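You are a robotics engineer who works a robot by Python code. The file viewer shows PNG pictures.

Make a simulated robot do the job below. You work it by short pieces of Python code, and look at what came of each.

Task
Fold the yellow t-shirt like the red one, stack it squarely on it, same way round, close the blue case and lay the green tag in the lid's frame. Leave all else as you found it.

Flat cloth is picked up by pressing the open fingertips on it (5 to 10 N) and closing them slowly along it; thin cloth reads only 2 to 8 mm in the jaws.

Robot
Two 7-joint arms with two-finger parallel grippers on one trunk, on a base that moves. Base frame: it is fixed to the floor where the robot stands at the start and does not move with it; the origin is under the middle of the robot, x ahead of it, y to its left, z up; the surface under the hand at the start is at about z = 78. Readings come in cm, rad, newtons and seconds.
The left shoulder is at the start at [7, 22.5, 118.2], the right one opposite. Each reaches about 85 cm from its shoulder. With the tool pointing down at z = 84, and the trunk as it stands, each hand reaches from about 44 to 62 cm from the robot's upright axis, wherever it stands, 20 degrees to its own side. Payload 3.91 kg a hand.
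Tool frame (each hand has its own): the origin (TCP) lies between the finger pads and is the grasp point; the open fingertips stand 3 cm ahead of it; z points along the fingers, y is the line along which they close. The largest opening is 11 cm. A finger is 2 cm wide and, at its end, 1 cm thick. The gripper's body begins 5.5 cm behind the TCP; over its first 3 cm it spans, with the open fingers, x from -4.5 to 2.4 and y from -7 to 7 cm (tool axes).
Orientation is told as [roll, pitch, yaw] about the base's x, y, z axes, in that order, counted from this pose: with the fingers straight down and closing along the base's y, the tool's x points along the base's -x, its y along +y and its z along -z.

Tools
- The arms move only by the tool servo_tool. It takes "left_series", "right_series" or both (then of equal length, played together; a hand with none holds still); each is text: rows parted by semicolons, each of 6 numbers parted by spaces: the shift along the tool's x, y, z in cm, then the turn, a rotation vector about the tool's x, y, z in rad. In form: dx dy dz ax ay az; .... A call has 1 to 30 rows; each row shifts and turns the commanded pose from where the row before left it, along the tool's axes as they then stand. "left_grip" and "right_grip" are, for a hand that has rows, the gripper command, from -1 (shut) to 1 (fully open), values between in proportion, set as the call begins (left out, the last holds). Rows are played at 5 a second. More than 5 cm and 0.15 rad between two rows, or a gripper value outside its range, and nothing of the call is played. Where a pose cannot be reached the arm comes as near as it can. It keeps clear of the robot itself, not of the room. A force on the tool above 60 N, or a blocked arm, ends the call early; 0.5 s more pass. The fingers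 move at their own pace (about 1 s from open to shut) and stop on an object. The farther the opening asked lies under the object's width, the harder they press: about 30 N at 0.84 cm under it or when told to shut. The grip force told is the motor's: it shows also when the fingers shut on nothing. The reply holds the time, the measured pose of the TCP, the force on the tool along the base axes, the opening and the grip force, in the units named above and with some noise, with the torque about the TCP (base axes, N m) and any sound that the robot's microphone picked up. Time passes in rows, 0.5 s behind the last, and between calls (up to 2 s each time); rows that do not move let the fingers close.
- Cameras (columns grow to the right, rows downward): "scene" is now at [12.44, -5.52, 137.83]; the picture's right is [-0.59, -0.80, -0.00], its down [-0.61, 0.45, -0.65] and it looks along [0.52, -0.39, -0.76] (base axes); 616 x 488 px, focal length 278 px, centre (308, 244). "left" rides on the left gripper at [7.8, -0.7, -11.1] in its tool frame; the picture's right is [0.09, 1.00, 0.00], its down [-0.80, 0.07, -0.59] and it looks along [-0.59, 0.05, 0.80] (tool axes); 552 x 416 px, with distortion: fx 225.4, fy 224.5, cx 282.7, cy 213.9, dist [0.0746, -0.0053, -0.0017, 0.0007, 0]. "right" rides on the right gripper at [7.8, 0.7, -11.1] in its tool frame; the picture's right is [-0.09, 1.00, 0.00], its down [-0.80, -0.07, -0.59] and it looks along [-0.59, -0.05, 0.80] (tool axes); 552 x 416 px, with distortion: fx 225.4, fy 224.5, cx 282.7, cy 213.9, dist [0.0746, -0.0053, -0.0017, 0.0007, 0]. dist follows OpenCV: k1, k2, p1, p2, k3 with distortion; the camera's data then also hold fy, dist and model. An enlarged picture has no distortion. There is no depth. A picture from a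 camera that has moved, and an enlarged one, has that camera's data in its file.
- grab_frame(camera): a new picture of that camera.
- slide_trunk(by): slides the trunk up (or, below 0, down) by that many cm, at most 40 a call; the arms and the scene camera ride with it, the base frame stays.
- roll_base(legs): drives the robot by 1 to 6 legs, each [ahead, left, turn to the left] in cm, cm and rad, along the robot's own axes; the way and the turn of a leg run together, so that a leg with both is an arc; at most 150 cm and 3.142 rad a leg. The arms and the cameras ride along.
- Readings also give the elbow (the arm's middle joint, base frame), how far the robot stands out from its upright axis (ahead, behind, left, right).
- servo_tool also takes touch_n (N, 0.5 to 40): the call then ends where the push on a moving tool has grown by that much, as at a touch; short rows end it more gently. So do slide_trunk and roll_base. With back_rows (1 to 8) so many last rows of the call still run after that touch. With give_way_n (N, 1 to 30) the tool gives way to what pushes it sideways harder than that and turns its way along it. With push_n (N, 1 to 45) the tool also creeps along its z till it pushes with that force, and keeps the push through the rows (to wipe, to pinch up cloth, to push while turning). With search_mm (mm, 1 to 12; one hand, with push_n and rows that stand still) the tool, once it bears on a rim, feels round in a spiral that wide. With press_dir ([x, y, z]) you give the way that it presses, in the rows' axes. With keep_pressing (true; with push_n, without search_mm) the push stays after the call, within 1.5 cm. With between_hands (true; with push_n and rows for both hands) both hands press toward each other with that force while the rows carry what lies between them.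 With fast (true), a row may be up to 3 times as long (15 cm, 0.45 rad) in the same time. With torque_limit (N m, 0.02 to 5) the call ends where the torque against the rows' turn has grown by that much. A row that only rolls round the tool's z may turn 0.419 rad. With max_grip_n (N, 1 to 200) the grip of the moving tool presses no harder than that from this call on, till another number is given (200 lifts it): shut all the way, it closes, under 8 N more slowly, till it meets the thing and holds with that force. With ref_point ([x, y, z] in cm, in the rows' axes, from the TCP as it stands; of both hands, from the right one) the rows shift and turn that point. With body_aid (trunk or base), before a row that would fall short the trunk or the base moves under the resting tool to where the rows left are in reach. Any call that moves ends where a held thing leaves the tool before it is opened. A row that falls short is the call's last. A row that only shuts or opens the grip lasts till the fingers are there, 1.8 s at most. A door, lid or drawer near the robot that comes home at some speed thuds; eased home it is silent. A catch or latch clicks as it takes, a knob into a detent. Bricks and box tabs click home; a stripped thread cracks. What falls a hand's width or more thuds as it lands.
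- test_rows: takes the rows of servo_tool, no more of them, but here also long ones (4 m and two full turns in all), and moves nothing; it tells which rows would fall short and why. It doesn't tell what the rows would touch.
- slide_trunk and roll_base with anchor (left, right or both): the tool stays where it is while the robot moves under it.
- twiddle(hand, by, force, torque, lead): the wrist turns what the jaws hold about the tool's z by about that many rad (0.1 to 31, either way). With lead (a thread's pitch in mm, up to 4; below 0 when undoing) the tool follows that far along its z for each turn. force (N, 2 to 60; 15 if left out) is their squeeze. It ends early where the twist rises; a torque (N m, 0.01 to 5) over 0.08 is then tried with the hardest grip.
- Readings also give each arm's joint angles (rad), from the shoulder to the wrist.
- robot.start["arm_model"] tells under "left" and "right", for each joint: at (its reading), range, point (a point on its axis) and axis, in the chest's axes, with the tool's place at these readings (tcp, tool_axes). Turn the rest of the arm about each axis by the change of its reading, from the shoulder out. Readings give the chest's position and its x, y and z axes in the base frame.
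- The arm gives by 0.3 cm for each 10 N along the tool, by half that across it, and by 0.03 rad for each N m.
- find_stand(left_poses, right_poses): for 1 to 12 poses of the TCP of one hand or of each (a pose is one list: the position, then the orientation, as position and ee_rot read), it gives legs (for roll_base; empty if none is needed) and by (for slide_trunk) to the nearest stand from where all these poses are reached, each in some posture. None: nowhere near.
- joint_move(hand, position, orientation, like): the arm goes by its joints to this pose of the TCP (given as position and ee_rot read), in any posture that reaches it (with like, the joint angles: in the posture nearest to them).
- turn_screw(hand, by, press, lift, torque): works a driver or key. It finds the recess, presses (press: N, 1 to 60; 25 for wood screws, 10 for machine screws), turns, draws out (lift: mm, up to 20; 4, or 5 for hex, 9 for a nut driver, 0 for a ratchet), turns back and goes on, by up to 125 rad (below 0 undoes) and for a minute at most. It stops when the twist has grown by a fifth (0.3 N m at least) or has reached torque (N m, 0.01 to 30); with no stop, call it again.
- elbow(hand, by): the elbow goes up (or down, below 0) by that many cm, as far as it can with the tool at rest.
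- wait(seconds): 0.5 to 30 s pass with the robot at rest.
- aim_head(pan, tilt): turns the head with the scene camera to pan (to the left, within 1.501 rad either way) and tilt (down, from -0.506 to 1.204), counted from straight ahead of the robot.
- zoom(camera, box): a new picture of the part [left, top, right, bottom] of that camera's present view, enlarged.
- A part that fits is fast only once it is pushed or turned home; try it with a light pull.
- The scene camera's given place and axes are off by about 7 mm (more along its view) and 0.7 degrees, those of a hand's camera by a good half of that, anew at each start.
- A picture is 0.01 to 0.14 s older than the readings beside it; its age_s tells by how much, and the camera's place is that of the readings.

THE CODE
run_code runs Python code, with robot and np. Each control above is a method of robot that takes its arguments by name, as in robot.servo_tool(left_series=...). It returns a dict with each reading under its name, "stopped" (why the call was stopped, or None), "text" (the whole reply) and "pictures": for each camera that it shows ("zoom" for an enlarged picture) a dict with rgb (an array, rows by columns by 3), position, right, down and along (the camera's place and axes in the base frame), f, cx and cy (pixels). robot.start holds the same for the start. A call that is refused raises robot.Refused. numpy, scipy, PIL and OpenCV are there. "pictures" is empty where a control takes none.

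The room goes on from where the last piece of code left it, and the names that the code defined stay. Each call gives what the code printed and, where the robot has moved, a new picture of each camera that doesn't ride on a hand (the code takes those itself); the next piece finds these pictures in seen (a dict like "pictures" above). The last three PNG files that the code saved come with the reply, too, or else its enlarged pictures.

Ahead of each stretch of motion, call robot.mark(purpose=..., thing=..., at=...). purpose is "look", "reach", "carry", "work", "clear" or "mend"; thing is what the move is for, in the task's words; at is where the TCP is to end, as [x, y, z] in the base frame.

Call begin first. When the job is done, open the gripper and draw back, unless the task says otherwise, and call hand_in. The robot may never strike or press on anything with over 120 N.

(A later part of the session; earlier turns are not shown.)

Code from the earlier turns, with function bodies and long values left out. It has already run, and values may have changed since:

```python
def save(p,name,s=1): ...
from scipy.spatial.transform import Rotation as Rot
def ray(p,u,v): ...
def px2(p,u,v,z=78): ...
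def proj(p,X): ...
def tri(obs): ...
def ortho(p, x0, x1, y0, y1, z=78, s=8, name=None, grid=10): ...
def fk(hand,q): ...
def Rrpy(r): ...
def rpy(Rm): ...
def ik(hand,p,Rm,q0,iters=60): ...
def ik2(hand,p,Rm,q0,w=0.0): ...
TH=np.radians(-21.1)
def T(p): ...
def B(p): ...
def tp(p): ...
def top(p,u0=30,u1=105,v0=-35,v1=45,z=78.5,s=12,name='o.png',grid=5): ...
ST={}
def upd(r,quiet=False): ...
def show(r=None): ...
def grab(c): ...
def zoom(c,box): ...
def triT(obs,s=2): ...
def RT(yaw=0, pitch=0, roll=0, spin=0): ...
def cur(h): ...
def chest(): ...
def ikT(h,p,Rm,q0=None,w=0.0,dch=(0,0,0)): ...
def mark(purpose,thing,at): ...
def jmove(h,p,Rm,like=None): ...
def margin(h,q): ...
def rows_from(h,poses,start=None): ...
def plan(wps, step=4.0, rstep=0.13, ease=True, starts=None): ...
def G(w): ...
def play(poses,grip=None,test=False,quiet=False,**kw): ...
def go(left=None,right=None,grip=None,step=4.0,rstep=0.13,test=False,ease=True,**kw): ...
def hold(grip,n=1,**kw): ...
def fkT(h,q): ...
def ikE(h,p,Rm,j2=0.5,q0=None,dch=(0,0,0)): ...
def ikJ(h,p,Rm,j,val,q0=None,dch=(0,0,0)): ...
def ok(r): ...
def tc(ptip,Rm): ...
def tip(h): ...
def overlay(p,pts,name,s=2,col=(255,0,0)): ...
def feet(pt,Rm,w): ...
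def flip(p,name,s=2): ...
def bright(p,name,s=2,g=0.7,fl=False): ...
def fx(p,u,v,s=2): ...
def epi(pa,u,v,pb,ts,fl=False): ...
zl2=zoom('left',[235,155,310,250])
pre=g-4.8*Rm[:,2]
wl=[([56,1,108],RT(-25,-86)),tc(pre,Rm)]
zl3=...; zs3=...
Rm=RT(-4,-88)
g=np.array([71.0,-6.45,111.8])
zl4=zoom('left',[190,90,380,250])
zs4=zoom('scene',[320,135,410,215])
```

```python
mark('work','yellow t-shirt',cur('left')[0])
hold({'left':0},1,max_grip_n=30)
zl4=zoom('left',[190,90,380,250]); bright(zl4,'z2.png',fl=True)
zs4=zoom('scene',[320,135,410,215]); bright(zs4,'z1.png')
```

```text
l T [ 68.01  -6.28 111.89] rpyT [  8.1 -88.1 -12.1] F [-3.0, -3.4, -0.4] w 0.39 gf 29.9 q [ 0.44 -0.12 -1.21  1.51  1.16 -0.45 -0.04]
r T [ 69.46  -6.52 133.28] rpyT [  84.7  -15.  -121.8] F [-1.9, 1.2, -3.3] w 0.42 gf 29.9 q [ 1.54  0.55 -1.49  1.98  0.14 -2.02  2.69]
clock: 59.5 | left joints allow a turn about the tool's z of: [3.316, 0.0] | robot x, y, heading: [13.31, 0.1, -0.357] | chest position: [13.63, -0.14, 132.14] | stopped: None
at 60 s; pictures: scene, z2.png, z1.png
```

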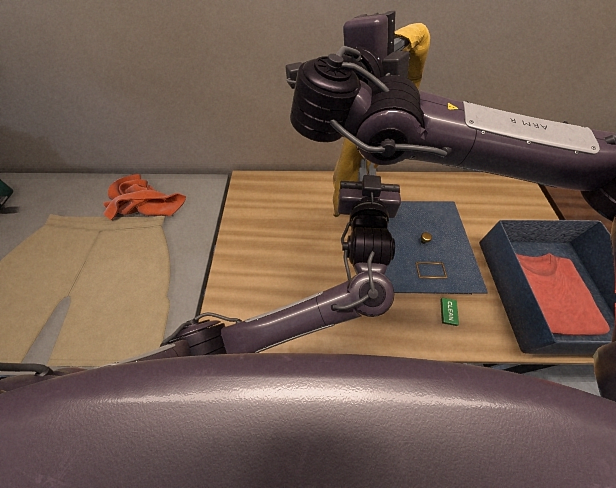

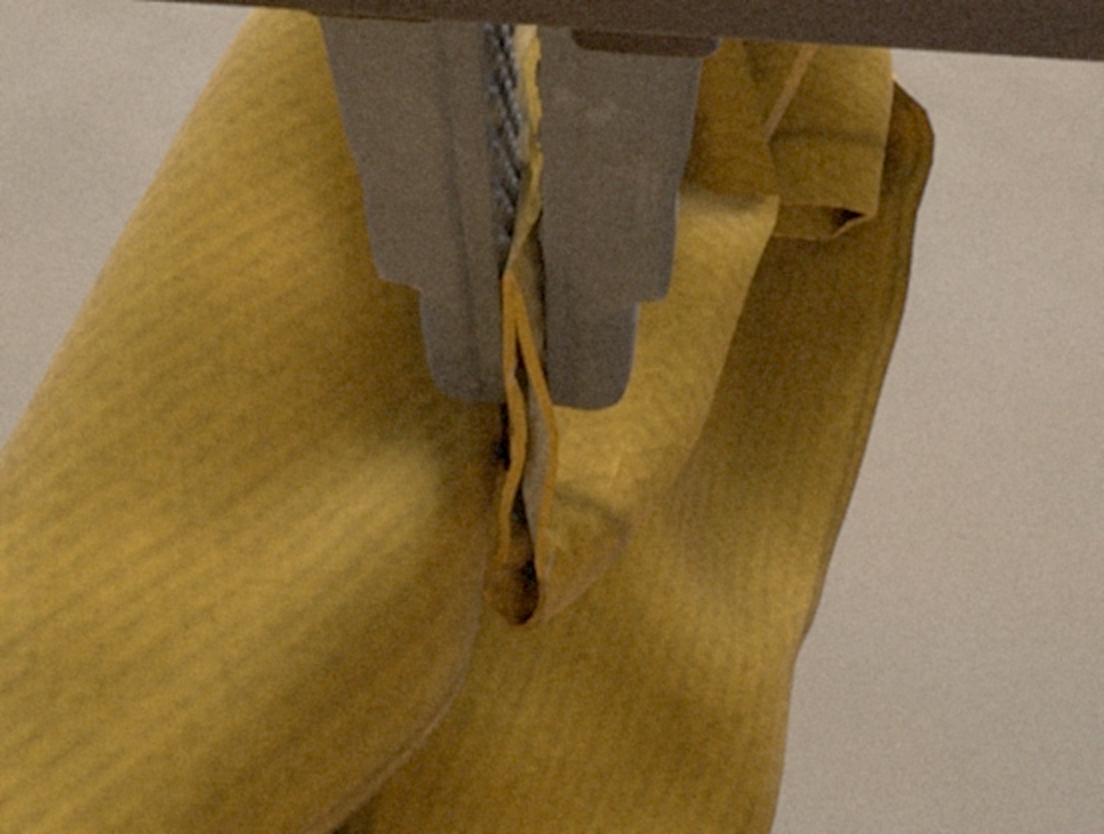

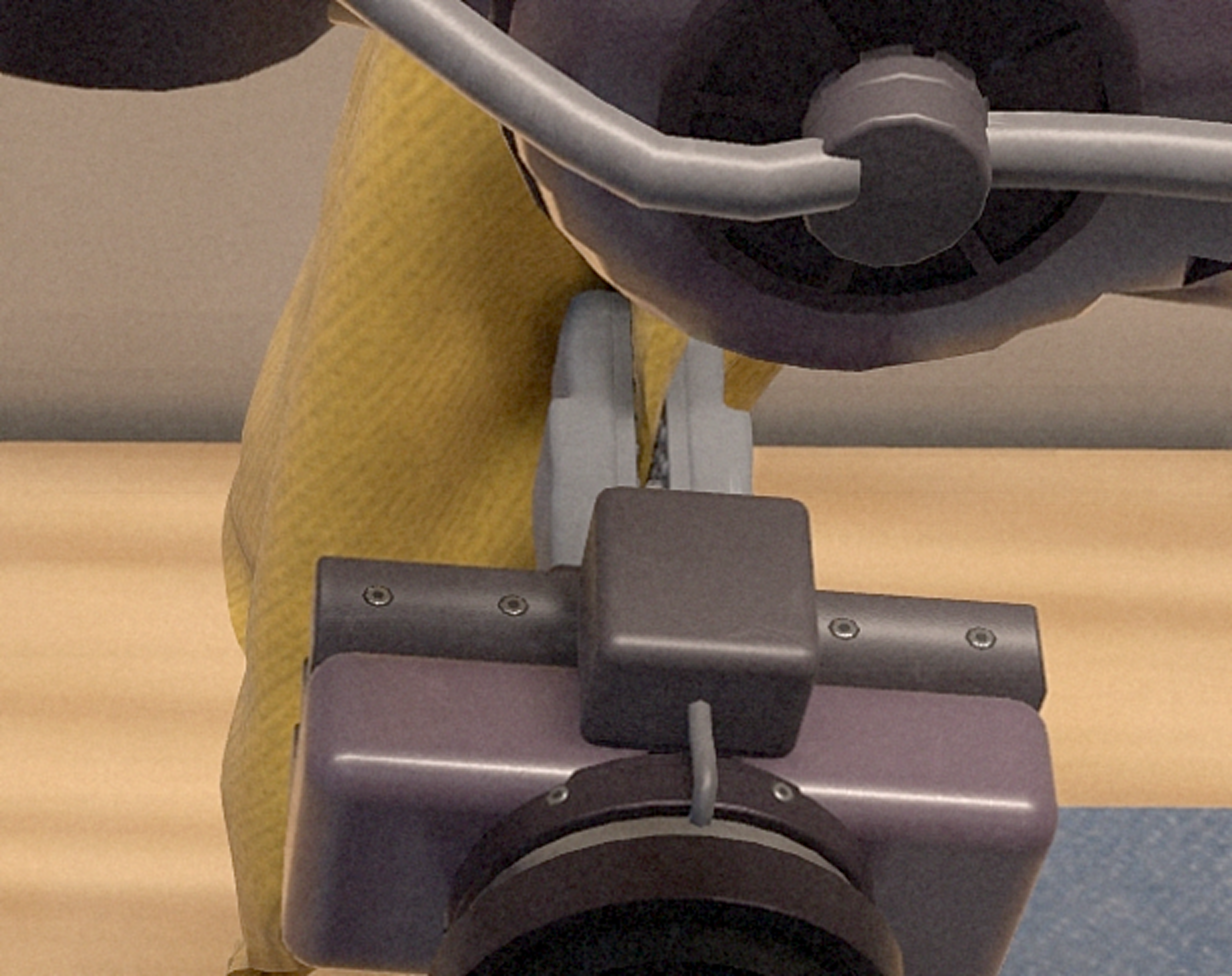

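```python
wl=[tc([67,1,114],RT(-15,-82,0,-25)),tc([69,11,120],RT(-15,-72,0,-60)),tc([71,16,125],RT(-10,-62,0,-90))]
wr=[tc([72,-8,131],RT(-18,-80,0,-50)),tc([72,-8,129],RT(0,-72,0,-22)),tc([72,-8,127],RT(12,-64,0,0))]
r=go(left=wl,right=wr,test=True)
if ok(r):
    mark('work','yellow t-shirt',wl[-1][0])
    go(left=wl,right=wr)
    zs5=zoom('scene',[190,30,440,260]); bright(zs5,'z1.png')
```

```text
15 rows: every row is in reach
l T [ 68.26  16.49 126.4 ] rpyT [ 62.1  -0.3 -99.7] F [-2.1, -3.8, -1.7] w 0.39 gf 30.0 q [ 1.24  0.71 -0.83  2.12 -1.48 -0.89  0.81]
r T [ 69.3   -8.39 128.44] rpyT [  3.5 -64.5   7.3] F [-1.3, 4.1, -1.6] w 0.42 gf 29.7 q [ 0.43 -0.17 -0.03  2.22 -0.38 -1.53  0.24]
clock: 65.5 | left joints allow a turn about the tool's z of: [4.014, -2.094] | right joints allow a turn about the tool's z of: [3.84, 0.0] | robot x, y, heading: [13.31, 0.1, -0.357] | chest position: [13.69, 0.06, 132.09] | stopped: None
at 67 s; pictures: scene, z1.png
```

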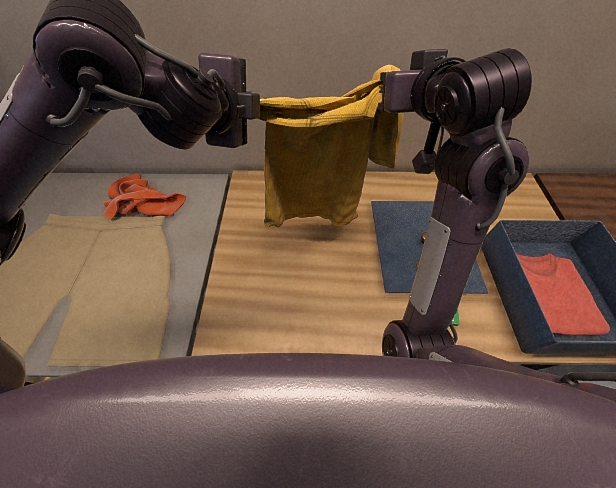

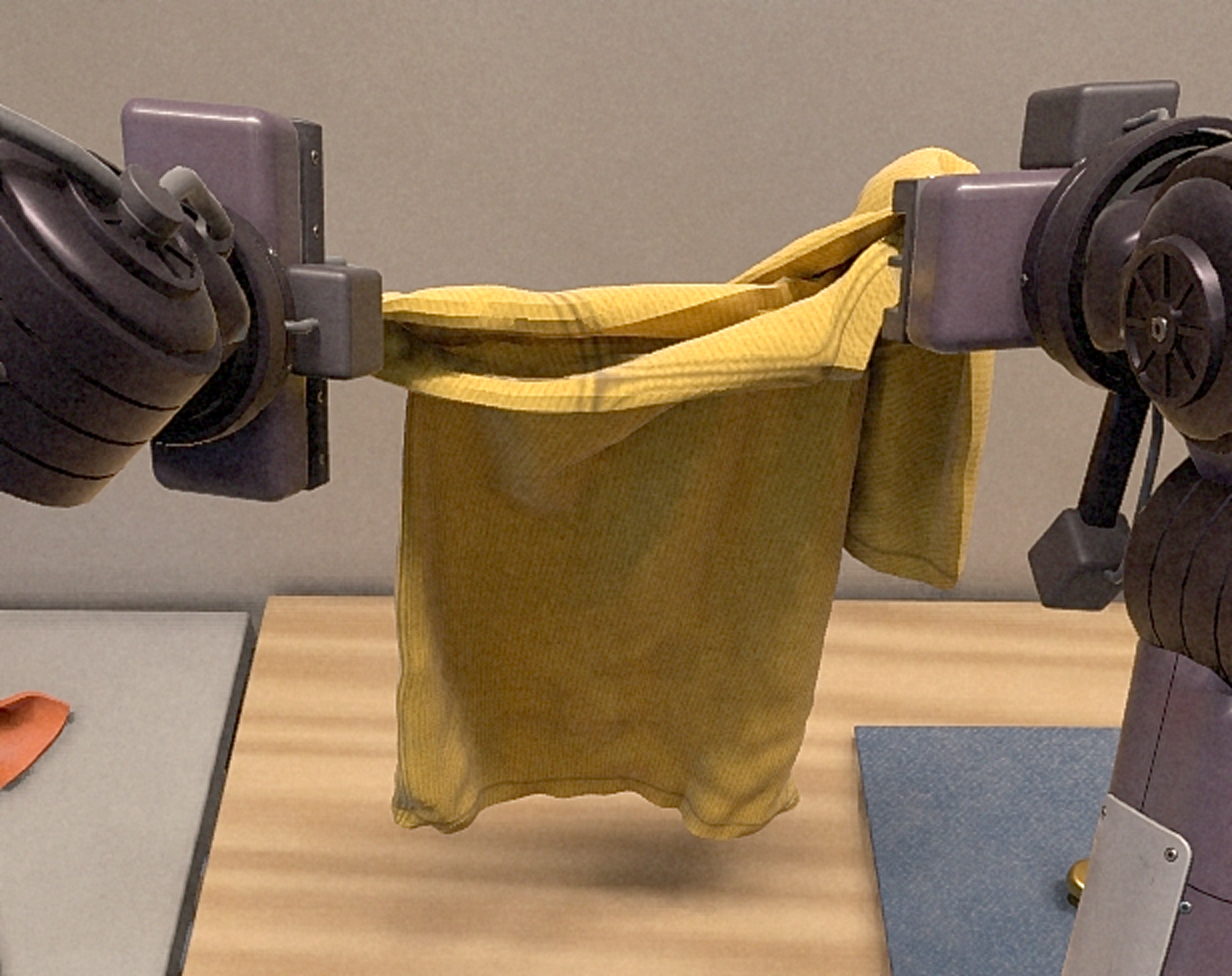

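```python
R6=grab('right'); bright(R6,'r.png',fl=True)
L6=grab('left'); bright(L6,'l.png',fl=True)
zs6=zoom('scene',[320,55,420,135]); bright(zs6,'z1.png')
```

```text
at 71 s; pictures: r.png, l.png, z1.png
```

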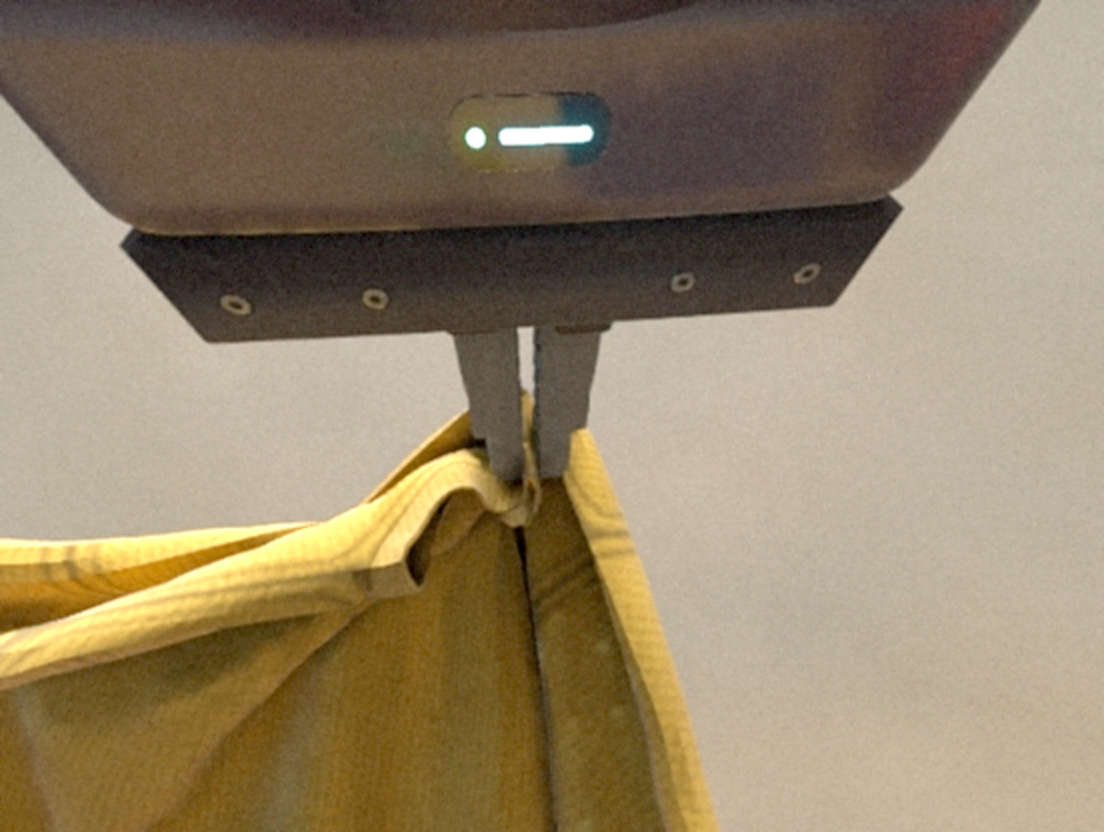

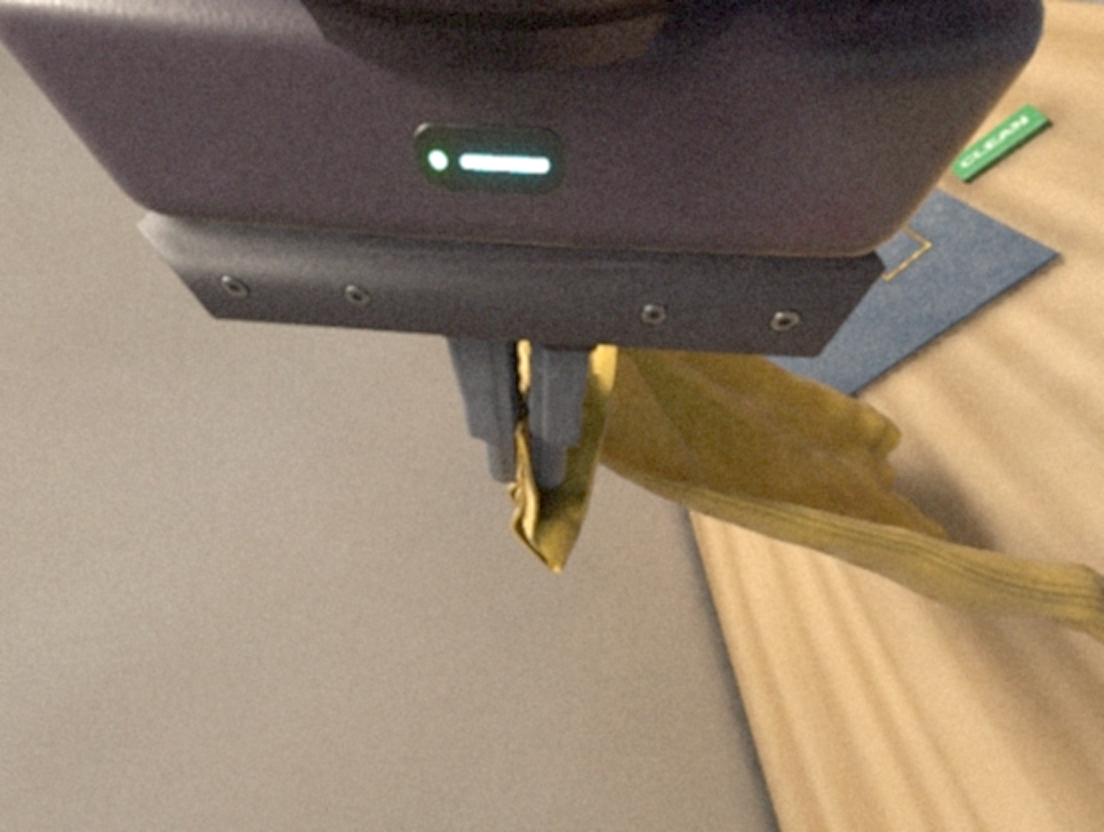

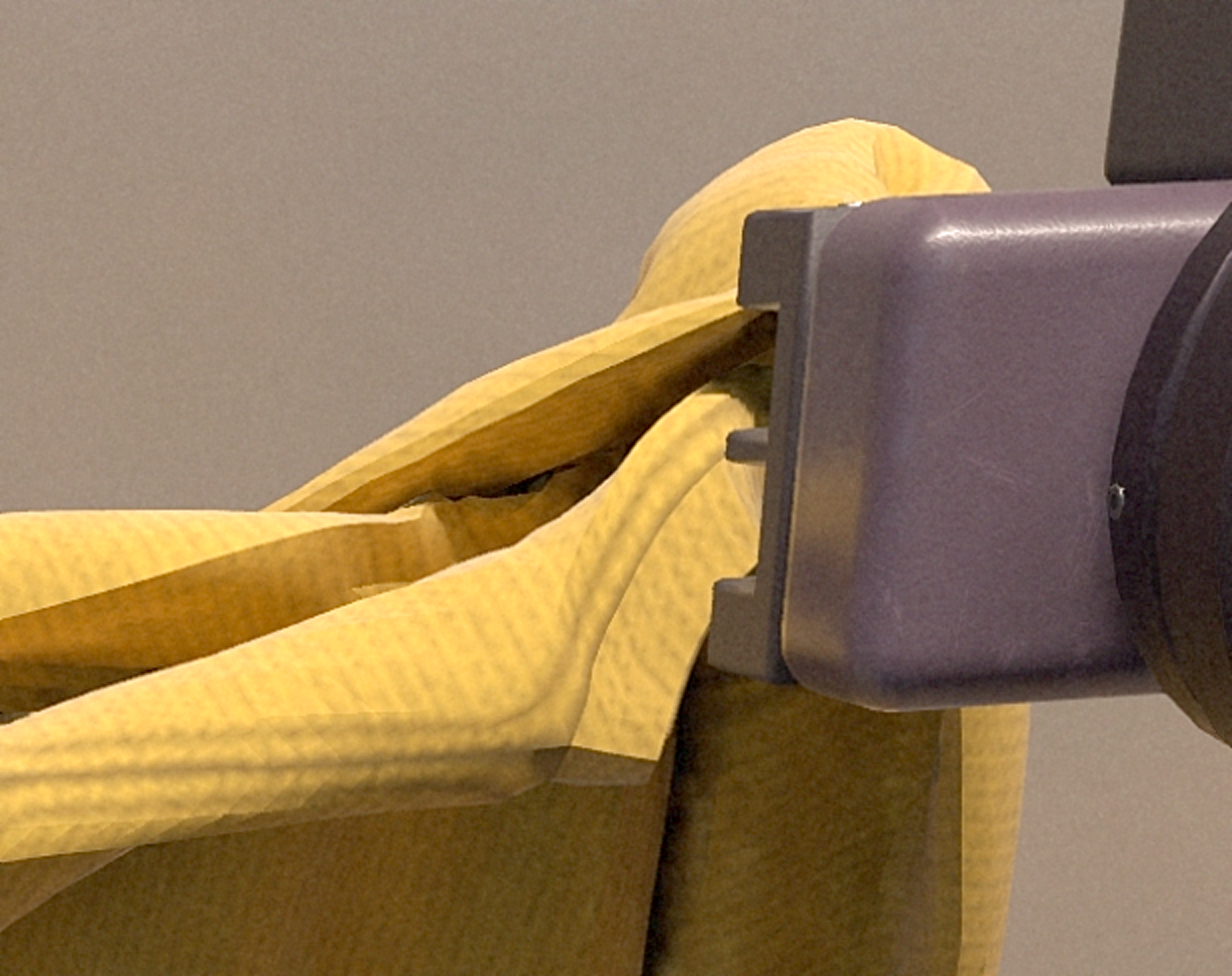

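```python
def stand(): 
    x,y,h=ST['robot x, y, heading']; p=T([x,y,0]); return np.array([p[0],p[1],np.degrees(h-TH)])
def virt(st,dz=0):
    # maps table poses for a future stand into poses for the present stand
    s0=stand(); Rz=Rot.from_euler('z',np.radians(s0[2]-st[2])).as_matrix()
    return lambda w:(Rz@(np.asarray(w[0],float)-[st[0],st[1],dz])+[s0[0],s0[1],0],Rz@w[1])
def vtest(st,left=None,right=None,dz=0,step=4.5,rstep=0.14):
    f=virt(st,dz); w={}
    if left is not None: w['left']=[f(a) for a in left]
    if right is not None: w['right']=[f(a) for a in right]
    ps=plan(w,step,rstep); n=len(next(iter(ps.values())))
    idx=list(range(n)) if n<=30 else sorted(set(np.linspace(0,n-1,30).round().astype(int)))
    r=robot.test_rows(**{h+'_series':rows_from(h,[ps[h][i] for i in idx]) for h in ps}); print(st,n,len(idx),r['text']); return r
print(stand())
print('hem',triT([(zs5,398,822),(L6,*fx(L6,1103,600))]),triT([(zs5,798,800),(L6,*fx(L6,900,435))]))
def lay():
    wr=[tc([66.5,28,123],RT(58,-62,0,25)),tc([66.5,10,103],RT(50,-42,0,38)),tc([66.5,-4,88],RT(40,-28,0,50)),tc([66.5,-13.5,80],RT(35,-20,0,55))]
    wl=[tc([42,28,116],RT(22,-60,0,-25)),tc([42,12,96.5],RT(10,-38,0,-20)),tc([42,1,83],RT(0,-22,0,-18)),tc([42,-4,79.8],RT(-5,-18,0,-18))]
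    return wl,wr
for st in ([8,-19,30],[10,-22,38],[6,-16,25],[8,-24,35]):
    vtest(st,*lay())
```

```text
[12.38  4.88  0.65]
hem (array([66.75, 15.92, 96.12]), [0.69, 0.69]) (array([75.21, -7.59, 83.51]), [2.57, 2.57])
[8, -19, 30] 29 29 every row is in reach
[10, -22, 38] 26 26 every row is in reach
[6, -16, 25] 31 30 every row is in reach
[8, -24, 35] 30 30 every row is in reach
at 72 s; pictures: scene
```

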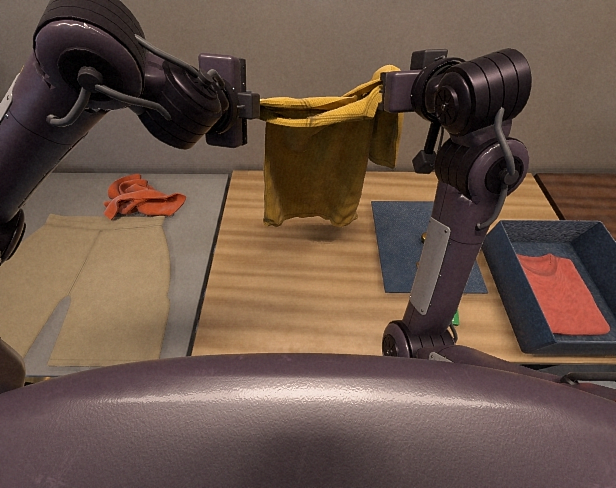

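```python
for st in ([12.38,4.88,0.65],[10,-2,5],[9,-6,10],[9,-10,15],[9,-13,20],[10,-8,20],[10,-3,15]):
    vtest(st,*lay())
o,d=ray(tp(zs5),560/2,792/2)
for uu in (69,71,73): print(o+d*(uu-o[0])/d[0])
for px in ((398,822),(798,800),(720,838)):
    o,d=ray(tp(zs5),px[0]/2,px[1]/2); print([ (o+d*(uu-o[0])/d[0]).round(1) for uu in (68,71)])
```

```text
[12.38, 4.88, 0.65] 33 30 left hand would fall short: row 4, 5, 6, 7, 8, 9, 10, 11, 12, 13, 14, 15, 16, 17, 18, 19, 20, 21, 22, 23, 24, 25, 26, 27, 28, 29, 30 (row 4: joint 4, 5 at its end (1 is at the shoulder); short by 1.9 cm and 0.052 rad; the last pose is in reach with the trunk moved by 5.0 cm; with body_aid the robot looks for a place from which the rows are in reach)
right hand would fall short: row 8 (row 8: the arm would meet the robot's body; short by 0.9 cm and 0.035 rad; another posture of the arm reaches the last pose; with body_aid the robot looks for a place from which the rows are in reach)
[10, -2, 5] 35 30 left hand would fall short: row 4, 5, 6, 7, 8, 9, 10, 11, 12, 13, 14, 15, 16, 17, 18, 19, 20, 21, 22, 23, 24, 25, 26, 27 (row 4: joint 4, 5 at its end (1 is at the shoulder); short by 2.5 cm and 0.087 rad; another posture of the arm reaches the last pose; with body_aid the robot looks for a place from which the rows are in reach)
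[9, -6, 10] 35 30 left hand would fall short: row 5, 6, 7, 8, 9, 10, 11, 12, 13, 14, 15, 16, 17, 18, 19, 20, 21, 22, 23, 24 (row 5: joint 4, 5 at its end (1 is at the shoulder); short by 2.4 cm and 0.087 rad; another posture of the arm reaches the last pose; with body_aid the robot looks for a place from which the rows are in reach)
[9, -10, 15] 34 30 left hand would fall short: row 6, 7, 8, 9, 10, 11, 12, 13, 14, 15, 16, 17, 18, 19, 20, 21, 22, 23 (row 6: joint 4, 5 at its end (1 is at the shoulder); short by 1.8 cm and 0.087 rad; another posture of the arm reaches the last pose; with body_aid the robot looks for a place from which the rows are in reach)
[9, -13, 20] 33 30 left hand would fall short: row 8, 9, 10, 11, 12, 13, 14, 15, 16, 17, 18, 19, 20, 21 (row 8: joint 4, 5 at its end (1 is at the shoulder); short by 0.9 cm and 0.052 rad; another posture of the arm reaches the last pose; with body_aid the robot looks for a place from which the rows are in reach)
[10, -8, 20] 28 28 left hand would fall short: row 6, 7, 8, 9, 10, 11, 12, 14 (row 6: joint 4, 5 at its end (1 is at the shoulder); short by 1.0 cm and 0.052 rad; another posture of the arm reaches the last pose; with body_aid the robot looks for a place from which the rows are in reach)
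[10, -3, 15] 28 28 left hand would fall short: row 5, 6, 7, 8, 9, 10, 11, 12, 14 (row 5: joint 4, 5 at its end (1 is at the shoulder); short by 1.6 cm and 0.07 rad; another posture of the arm reaches the last pose; with body_aid the robot looks for a place from which the rows are in reach)
[69.    7.12 95.35]
[71.    7.21 92.81]
[73.    7.31 90.26]
[array([68. , 16.9, 93.6]), array([71. , 17.7, 89.6])]
[array([68. , -6.7, 96.1]), array([71. , -7.6, 92.2])]
[array([68. , -2.6, 92.2]), array([71. , -3.1, 88.1])]
at 72 s; pictures: scene
```

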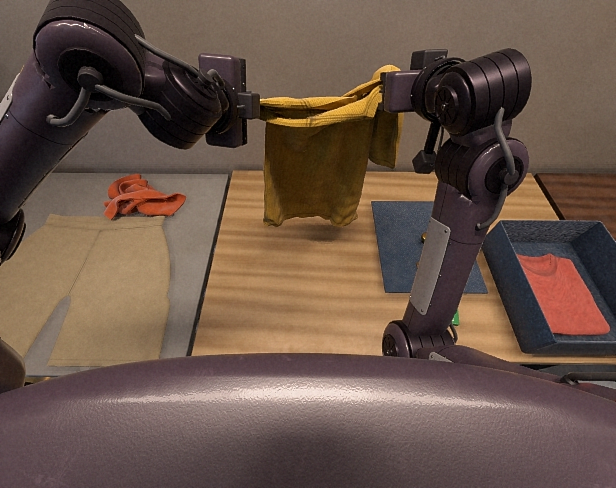

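```python
def drive(st,**kw):
    s0=stand(); dth=np.radians(st[2]-s0[2]); h=np.radians(s0[2])
    d=np.array([[np.cos(h),np.sin(h)],[-np.sin(h),np.cos(h)]])@(np.array(st[:2],float)-s0[:2])
    if abs(dth)>1e-4:
        A=np.array([[np.sin(dth),-(1-np.cos(dth))],[1-np.cos(dth),np.sin(dth)]])/dth; d=np.linalg.solve(A,d)
    r=upd(robot.roll_base(legs=[[float(d[0]),float(d[1]),float(dth)]],**kw)); print('stand',stand()); return r
wl=[tc([42,26,117],RT(22,-60,0,-25))]; wr=[tc([66.5,26,123],RT(58,-62,0,25))]
mark('carry','yellow t-shirt',wr[0][0])
drive([8,-19,30])
if ok(go(left=wl,right=wr,test=True)):
    go(left=wl,right=wr,step=3)
    S7=grab('scene'); bright(S7,'s.png')
```

```text
l T [ 51.32  18.02 126.41] rpyT [ 62.2  -0.1 -70.5] F [0.3, -4.6, -1.1] w 0.39 gf 30.1 q [ 1.24  0.71 -0.83  2.12 -1.48 -0.89  0.81]
r T [ 64.4   -3.2  128.46] rpyT [  3.5 -64.5  36.7] F [-3.6, 1.8, -1.2] w 0.42 gf 29.5 q [ 0.42 -0.14 -0.08  2.22 -0.15 -1.53  0.07]
clock: 75.3 | robot x, y, heading: [0.71, -20.74, 0.152] | chest position: [1.03, -20.78, 132.21] | stopped: None
stand [  8.13 -19.09  29.81]
10 rows: every row is in reach
l T [ 39.51  25.15 118.52] rpyT [ 36.2 -51.9 -21. ] F [-0.3, -3.8, -2.2] w 0.36 gf 30.3 q [ 0.9   1.44 -0.83  2.45 -0.82 -0.7   1.65]
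r T [ 64.95  23.88 124.45] rpyT [-38.2 -53.2 102.7] F [-2.4, 3.6, -0.1] w 0.42 gf 30.2 q [ 0.84 -0.23 -0.36  1.35 -0.3  -1.1  -0.1 ]
clock: 78.7 | left joints allow a turn about the tool's z of: [4.538, -1.396] | right joints allow a turn about the tool's z of: [0.175, -5.411] | robot x, y, heading: [0.71, -20.74, 0.152] | chest position: [1.02, -20.55, 132.25] | stopped: None
at 80 s; pictures: scene, s.png
```

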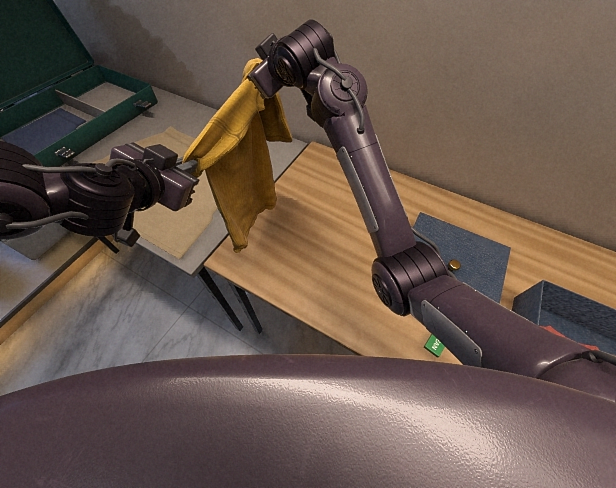

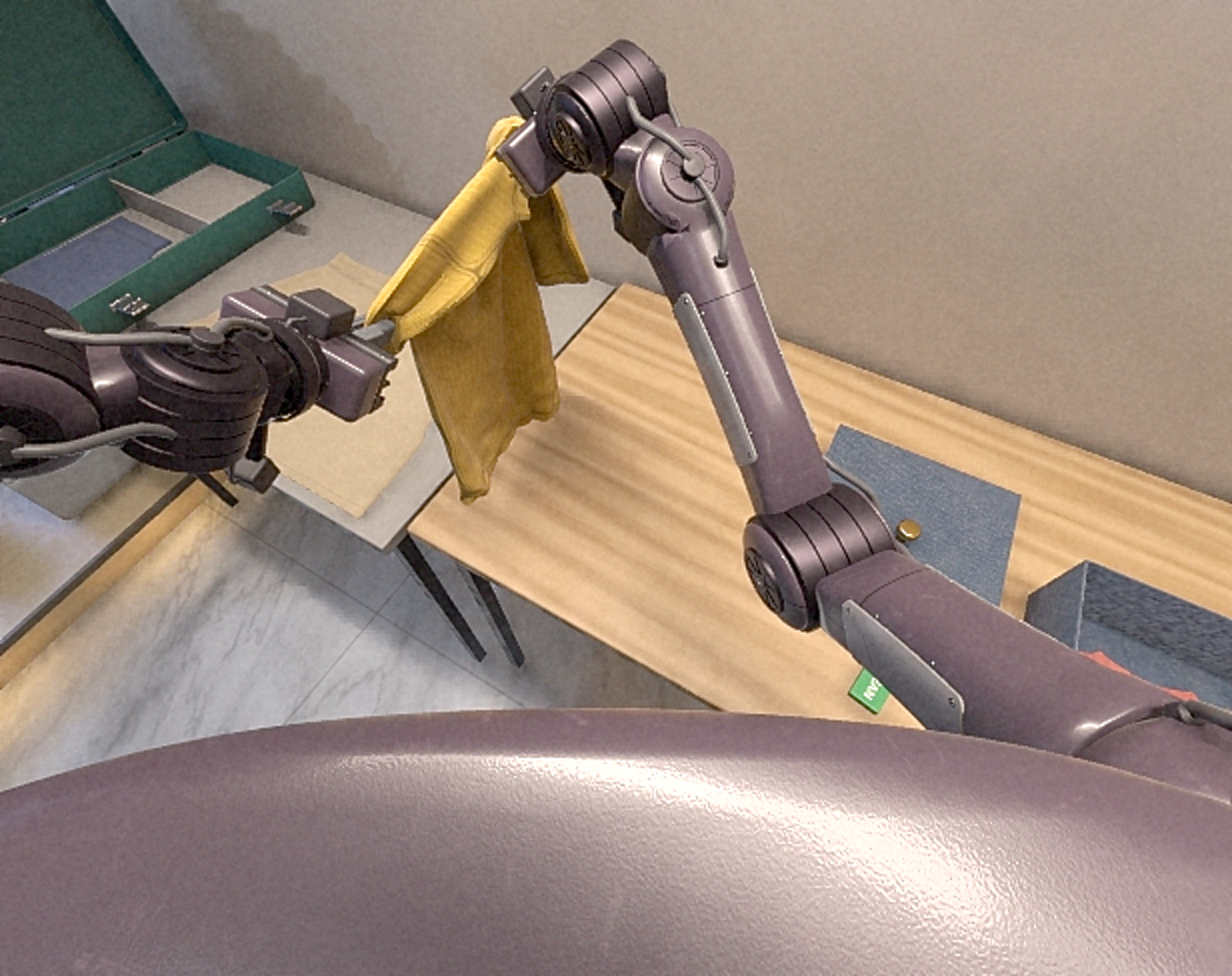

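```python
z7=zoom('scene',[165,45,335,260]); bright(z7,'z1.png')
L7=grab('left'); bright(L7,'l.png',fl=True)
for px in ((468,502),(553,417),(515,430)):
    o,d=ray(tp(S7),px[0]/2,px[1]/2); print([ (o+d*(vv-o[1])/d[1]).round(1) for vv in (24,27,30)])
```

```text
[array([43.3, 24. , 86.6]), array([45.2, 27. , 81.3]), array([47.2, 30. , 76. ])]
[array([63.5, 24. , 83.2]), array([67.2, 27. , 77.6]), array([70.8, 30. , 72.1])]
[array([54.9, 24. , 89.4]), array([57.8, 27. , 84.3]), array([60.7, 30. , 79.2])]
at 83 s; pictures: z1.png, l.png
```

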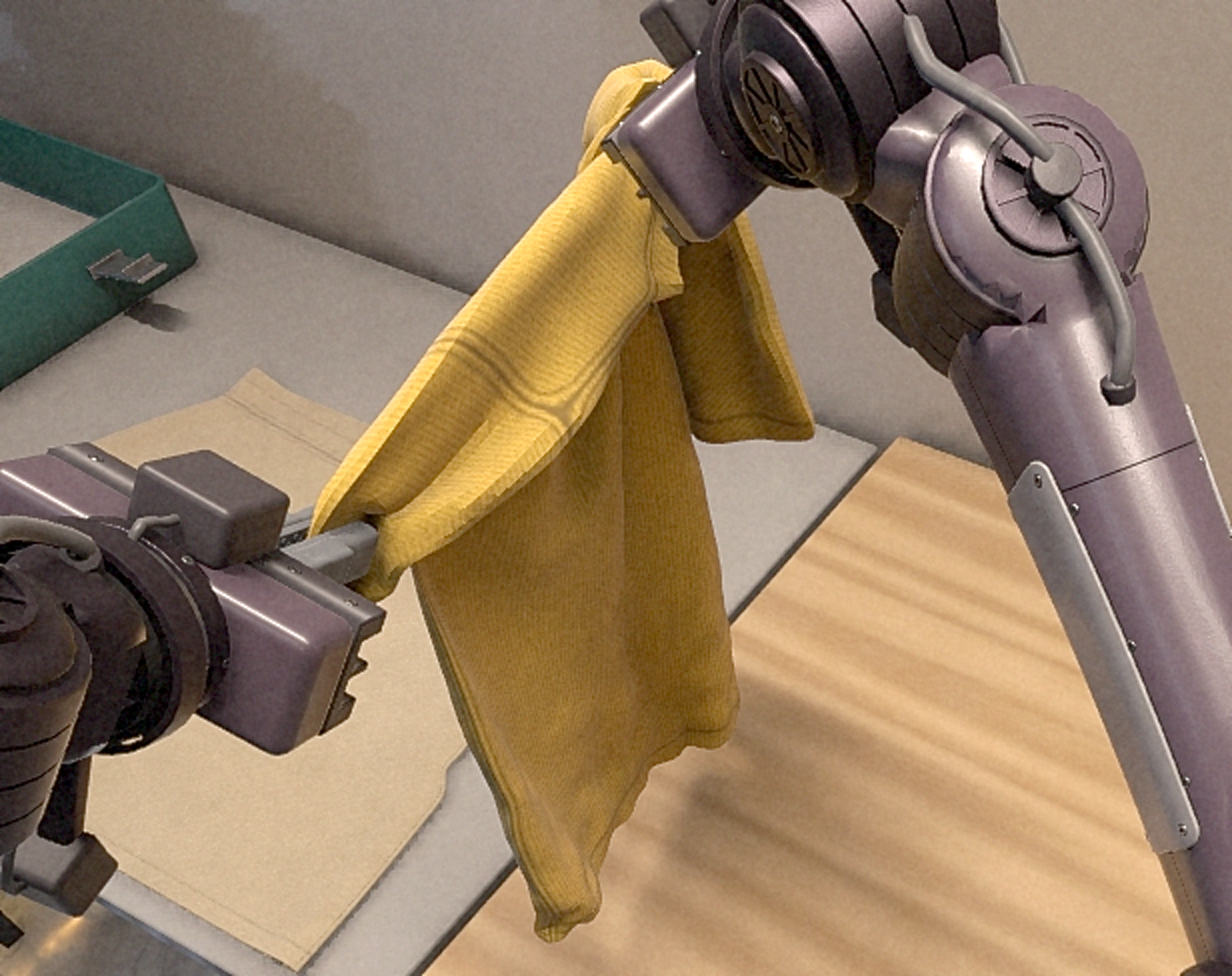

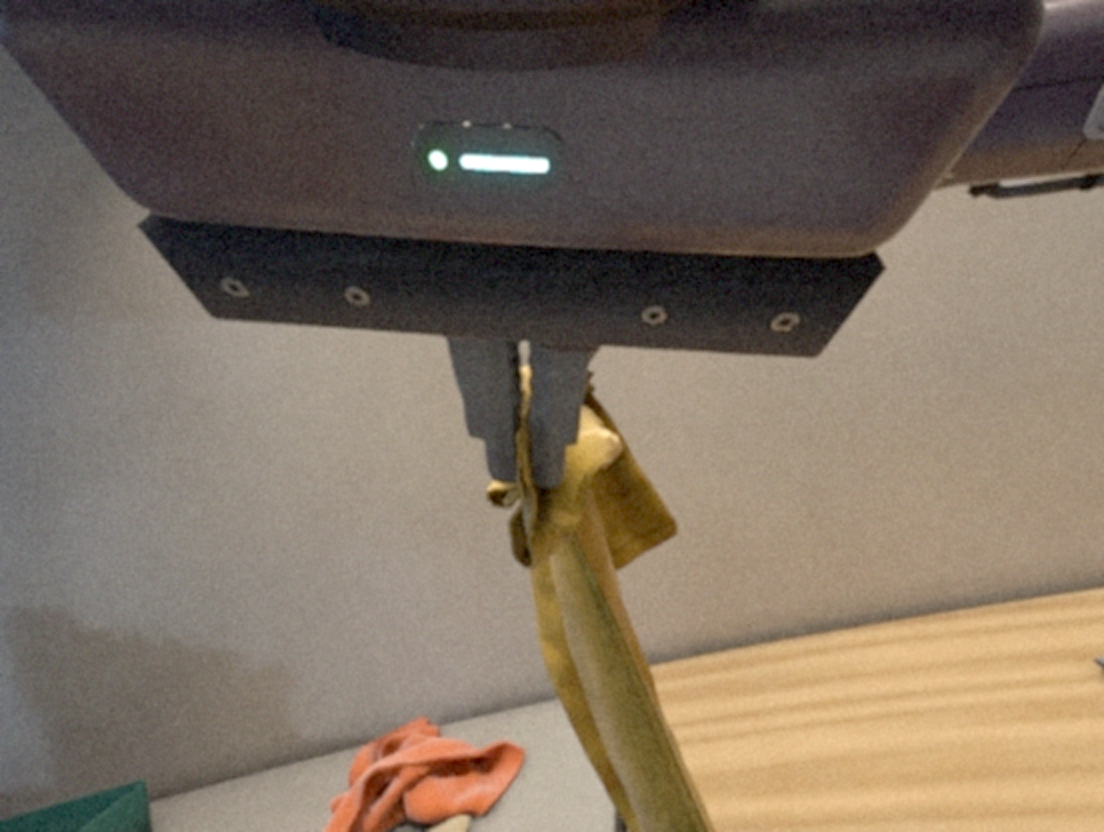

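```python
wr=[tc([70.5,30,121],RT(52,-62,0,25)),tc([70.3,26.5,115.5],RT(52,-56,0,28)),tc([69,10,101],RT(48,-40,0,38)),tc([67.3,-4,88.5],RT(40,-28,0,50)),tc([66.5,-13.5,80.3],RT(35,-20,0,55))]
wl=[tc([46,30,114.5],RT(20,-60,0,-25)),tc([45.8,26.8,109],RT(18,-55,0,-24)),tc([44.4,12.5,95],RT(10,-38,0,-20)),tc([42.7,1.5,84],RT(0,-24,0,-18)),tc([42,-5,80.0],RT(-5,-18,0,-18))]
if ok(go(left=wl,right=wr,step=2.6,test=True)):
    mark('work','yellow t-shirt',wr[-1][0])
    go(left=wl,right=wr,step=2.6)
    S8=grab('scene'); top(S8,35,100,-30,40,78.7,13,'o.png')
```

```text
26 rows: every row is in reach
l T [41.04 -4.97 82.8 ] rpyT [  5.7 -16.8 -24. ] F [0.1, -2.5, 0.6] w 0.36 gf 29.7 q [ 0.6   0.36 -1.35  1.68 -0.93 -1.01  1.38]
r T [ 65.92 -14.05  83.04] rpyT [-16.8 -11.6  91.8] F [-1.6, 2.0, -0.4] w 0.39 gf 30.0 q [ 0.09  0.26 -0.05  1.51 -0.67 -1.13 -0.3 ]
clock: 92.6 | left joints allow a turn about the tool's z of: [5.411, -4.014] | right joints allow a turn about the tool's z of: [2.094, -4.363] | robot x, y, heading: [0.71, -20.74, 0.152] | chest position: [0.99, -20.89, 132.25] | stopped: None
at 93 s; pictures: scene, o.png
```

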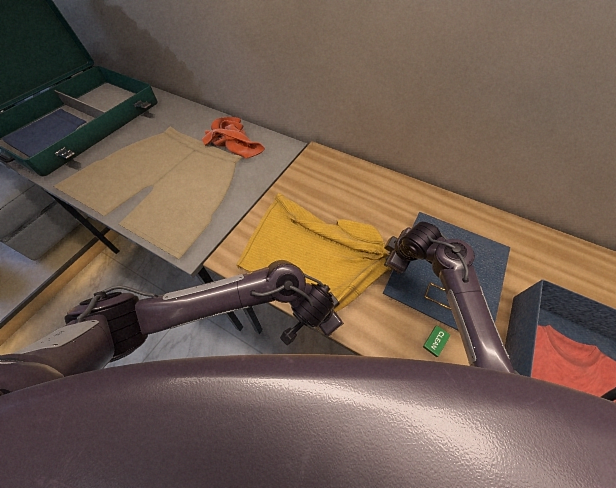

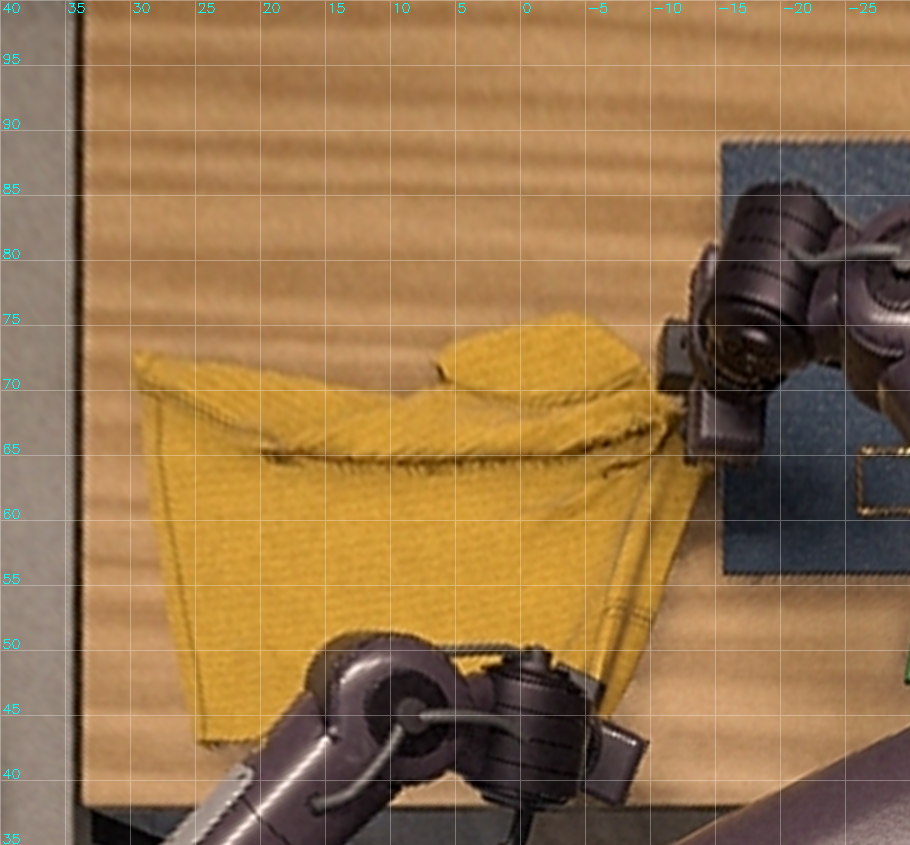

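```python
z8=zoom('scene',[228,175,418,325]); bright(z8,'z1.png',g=0.9)
R8=grab('right'); bright(R8,'r.png',fl=True,g=0.9)
L8=grab('left'); bright(L8,'l.png',fl=True,g=0.9)
```

```text
at 93 s; pictures: z1.png, r.png, l.png
```

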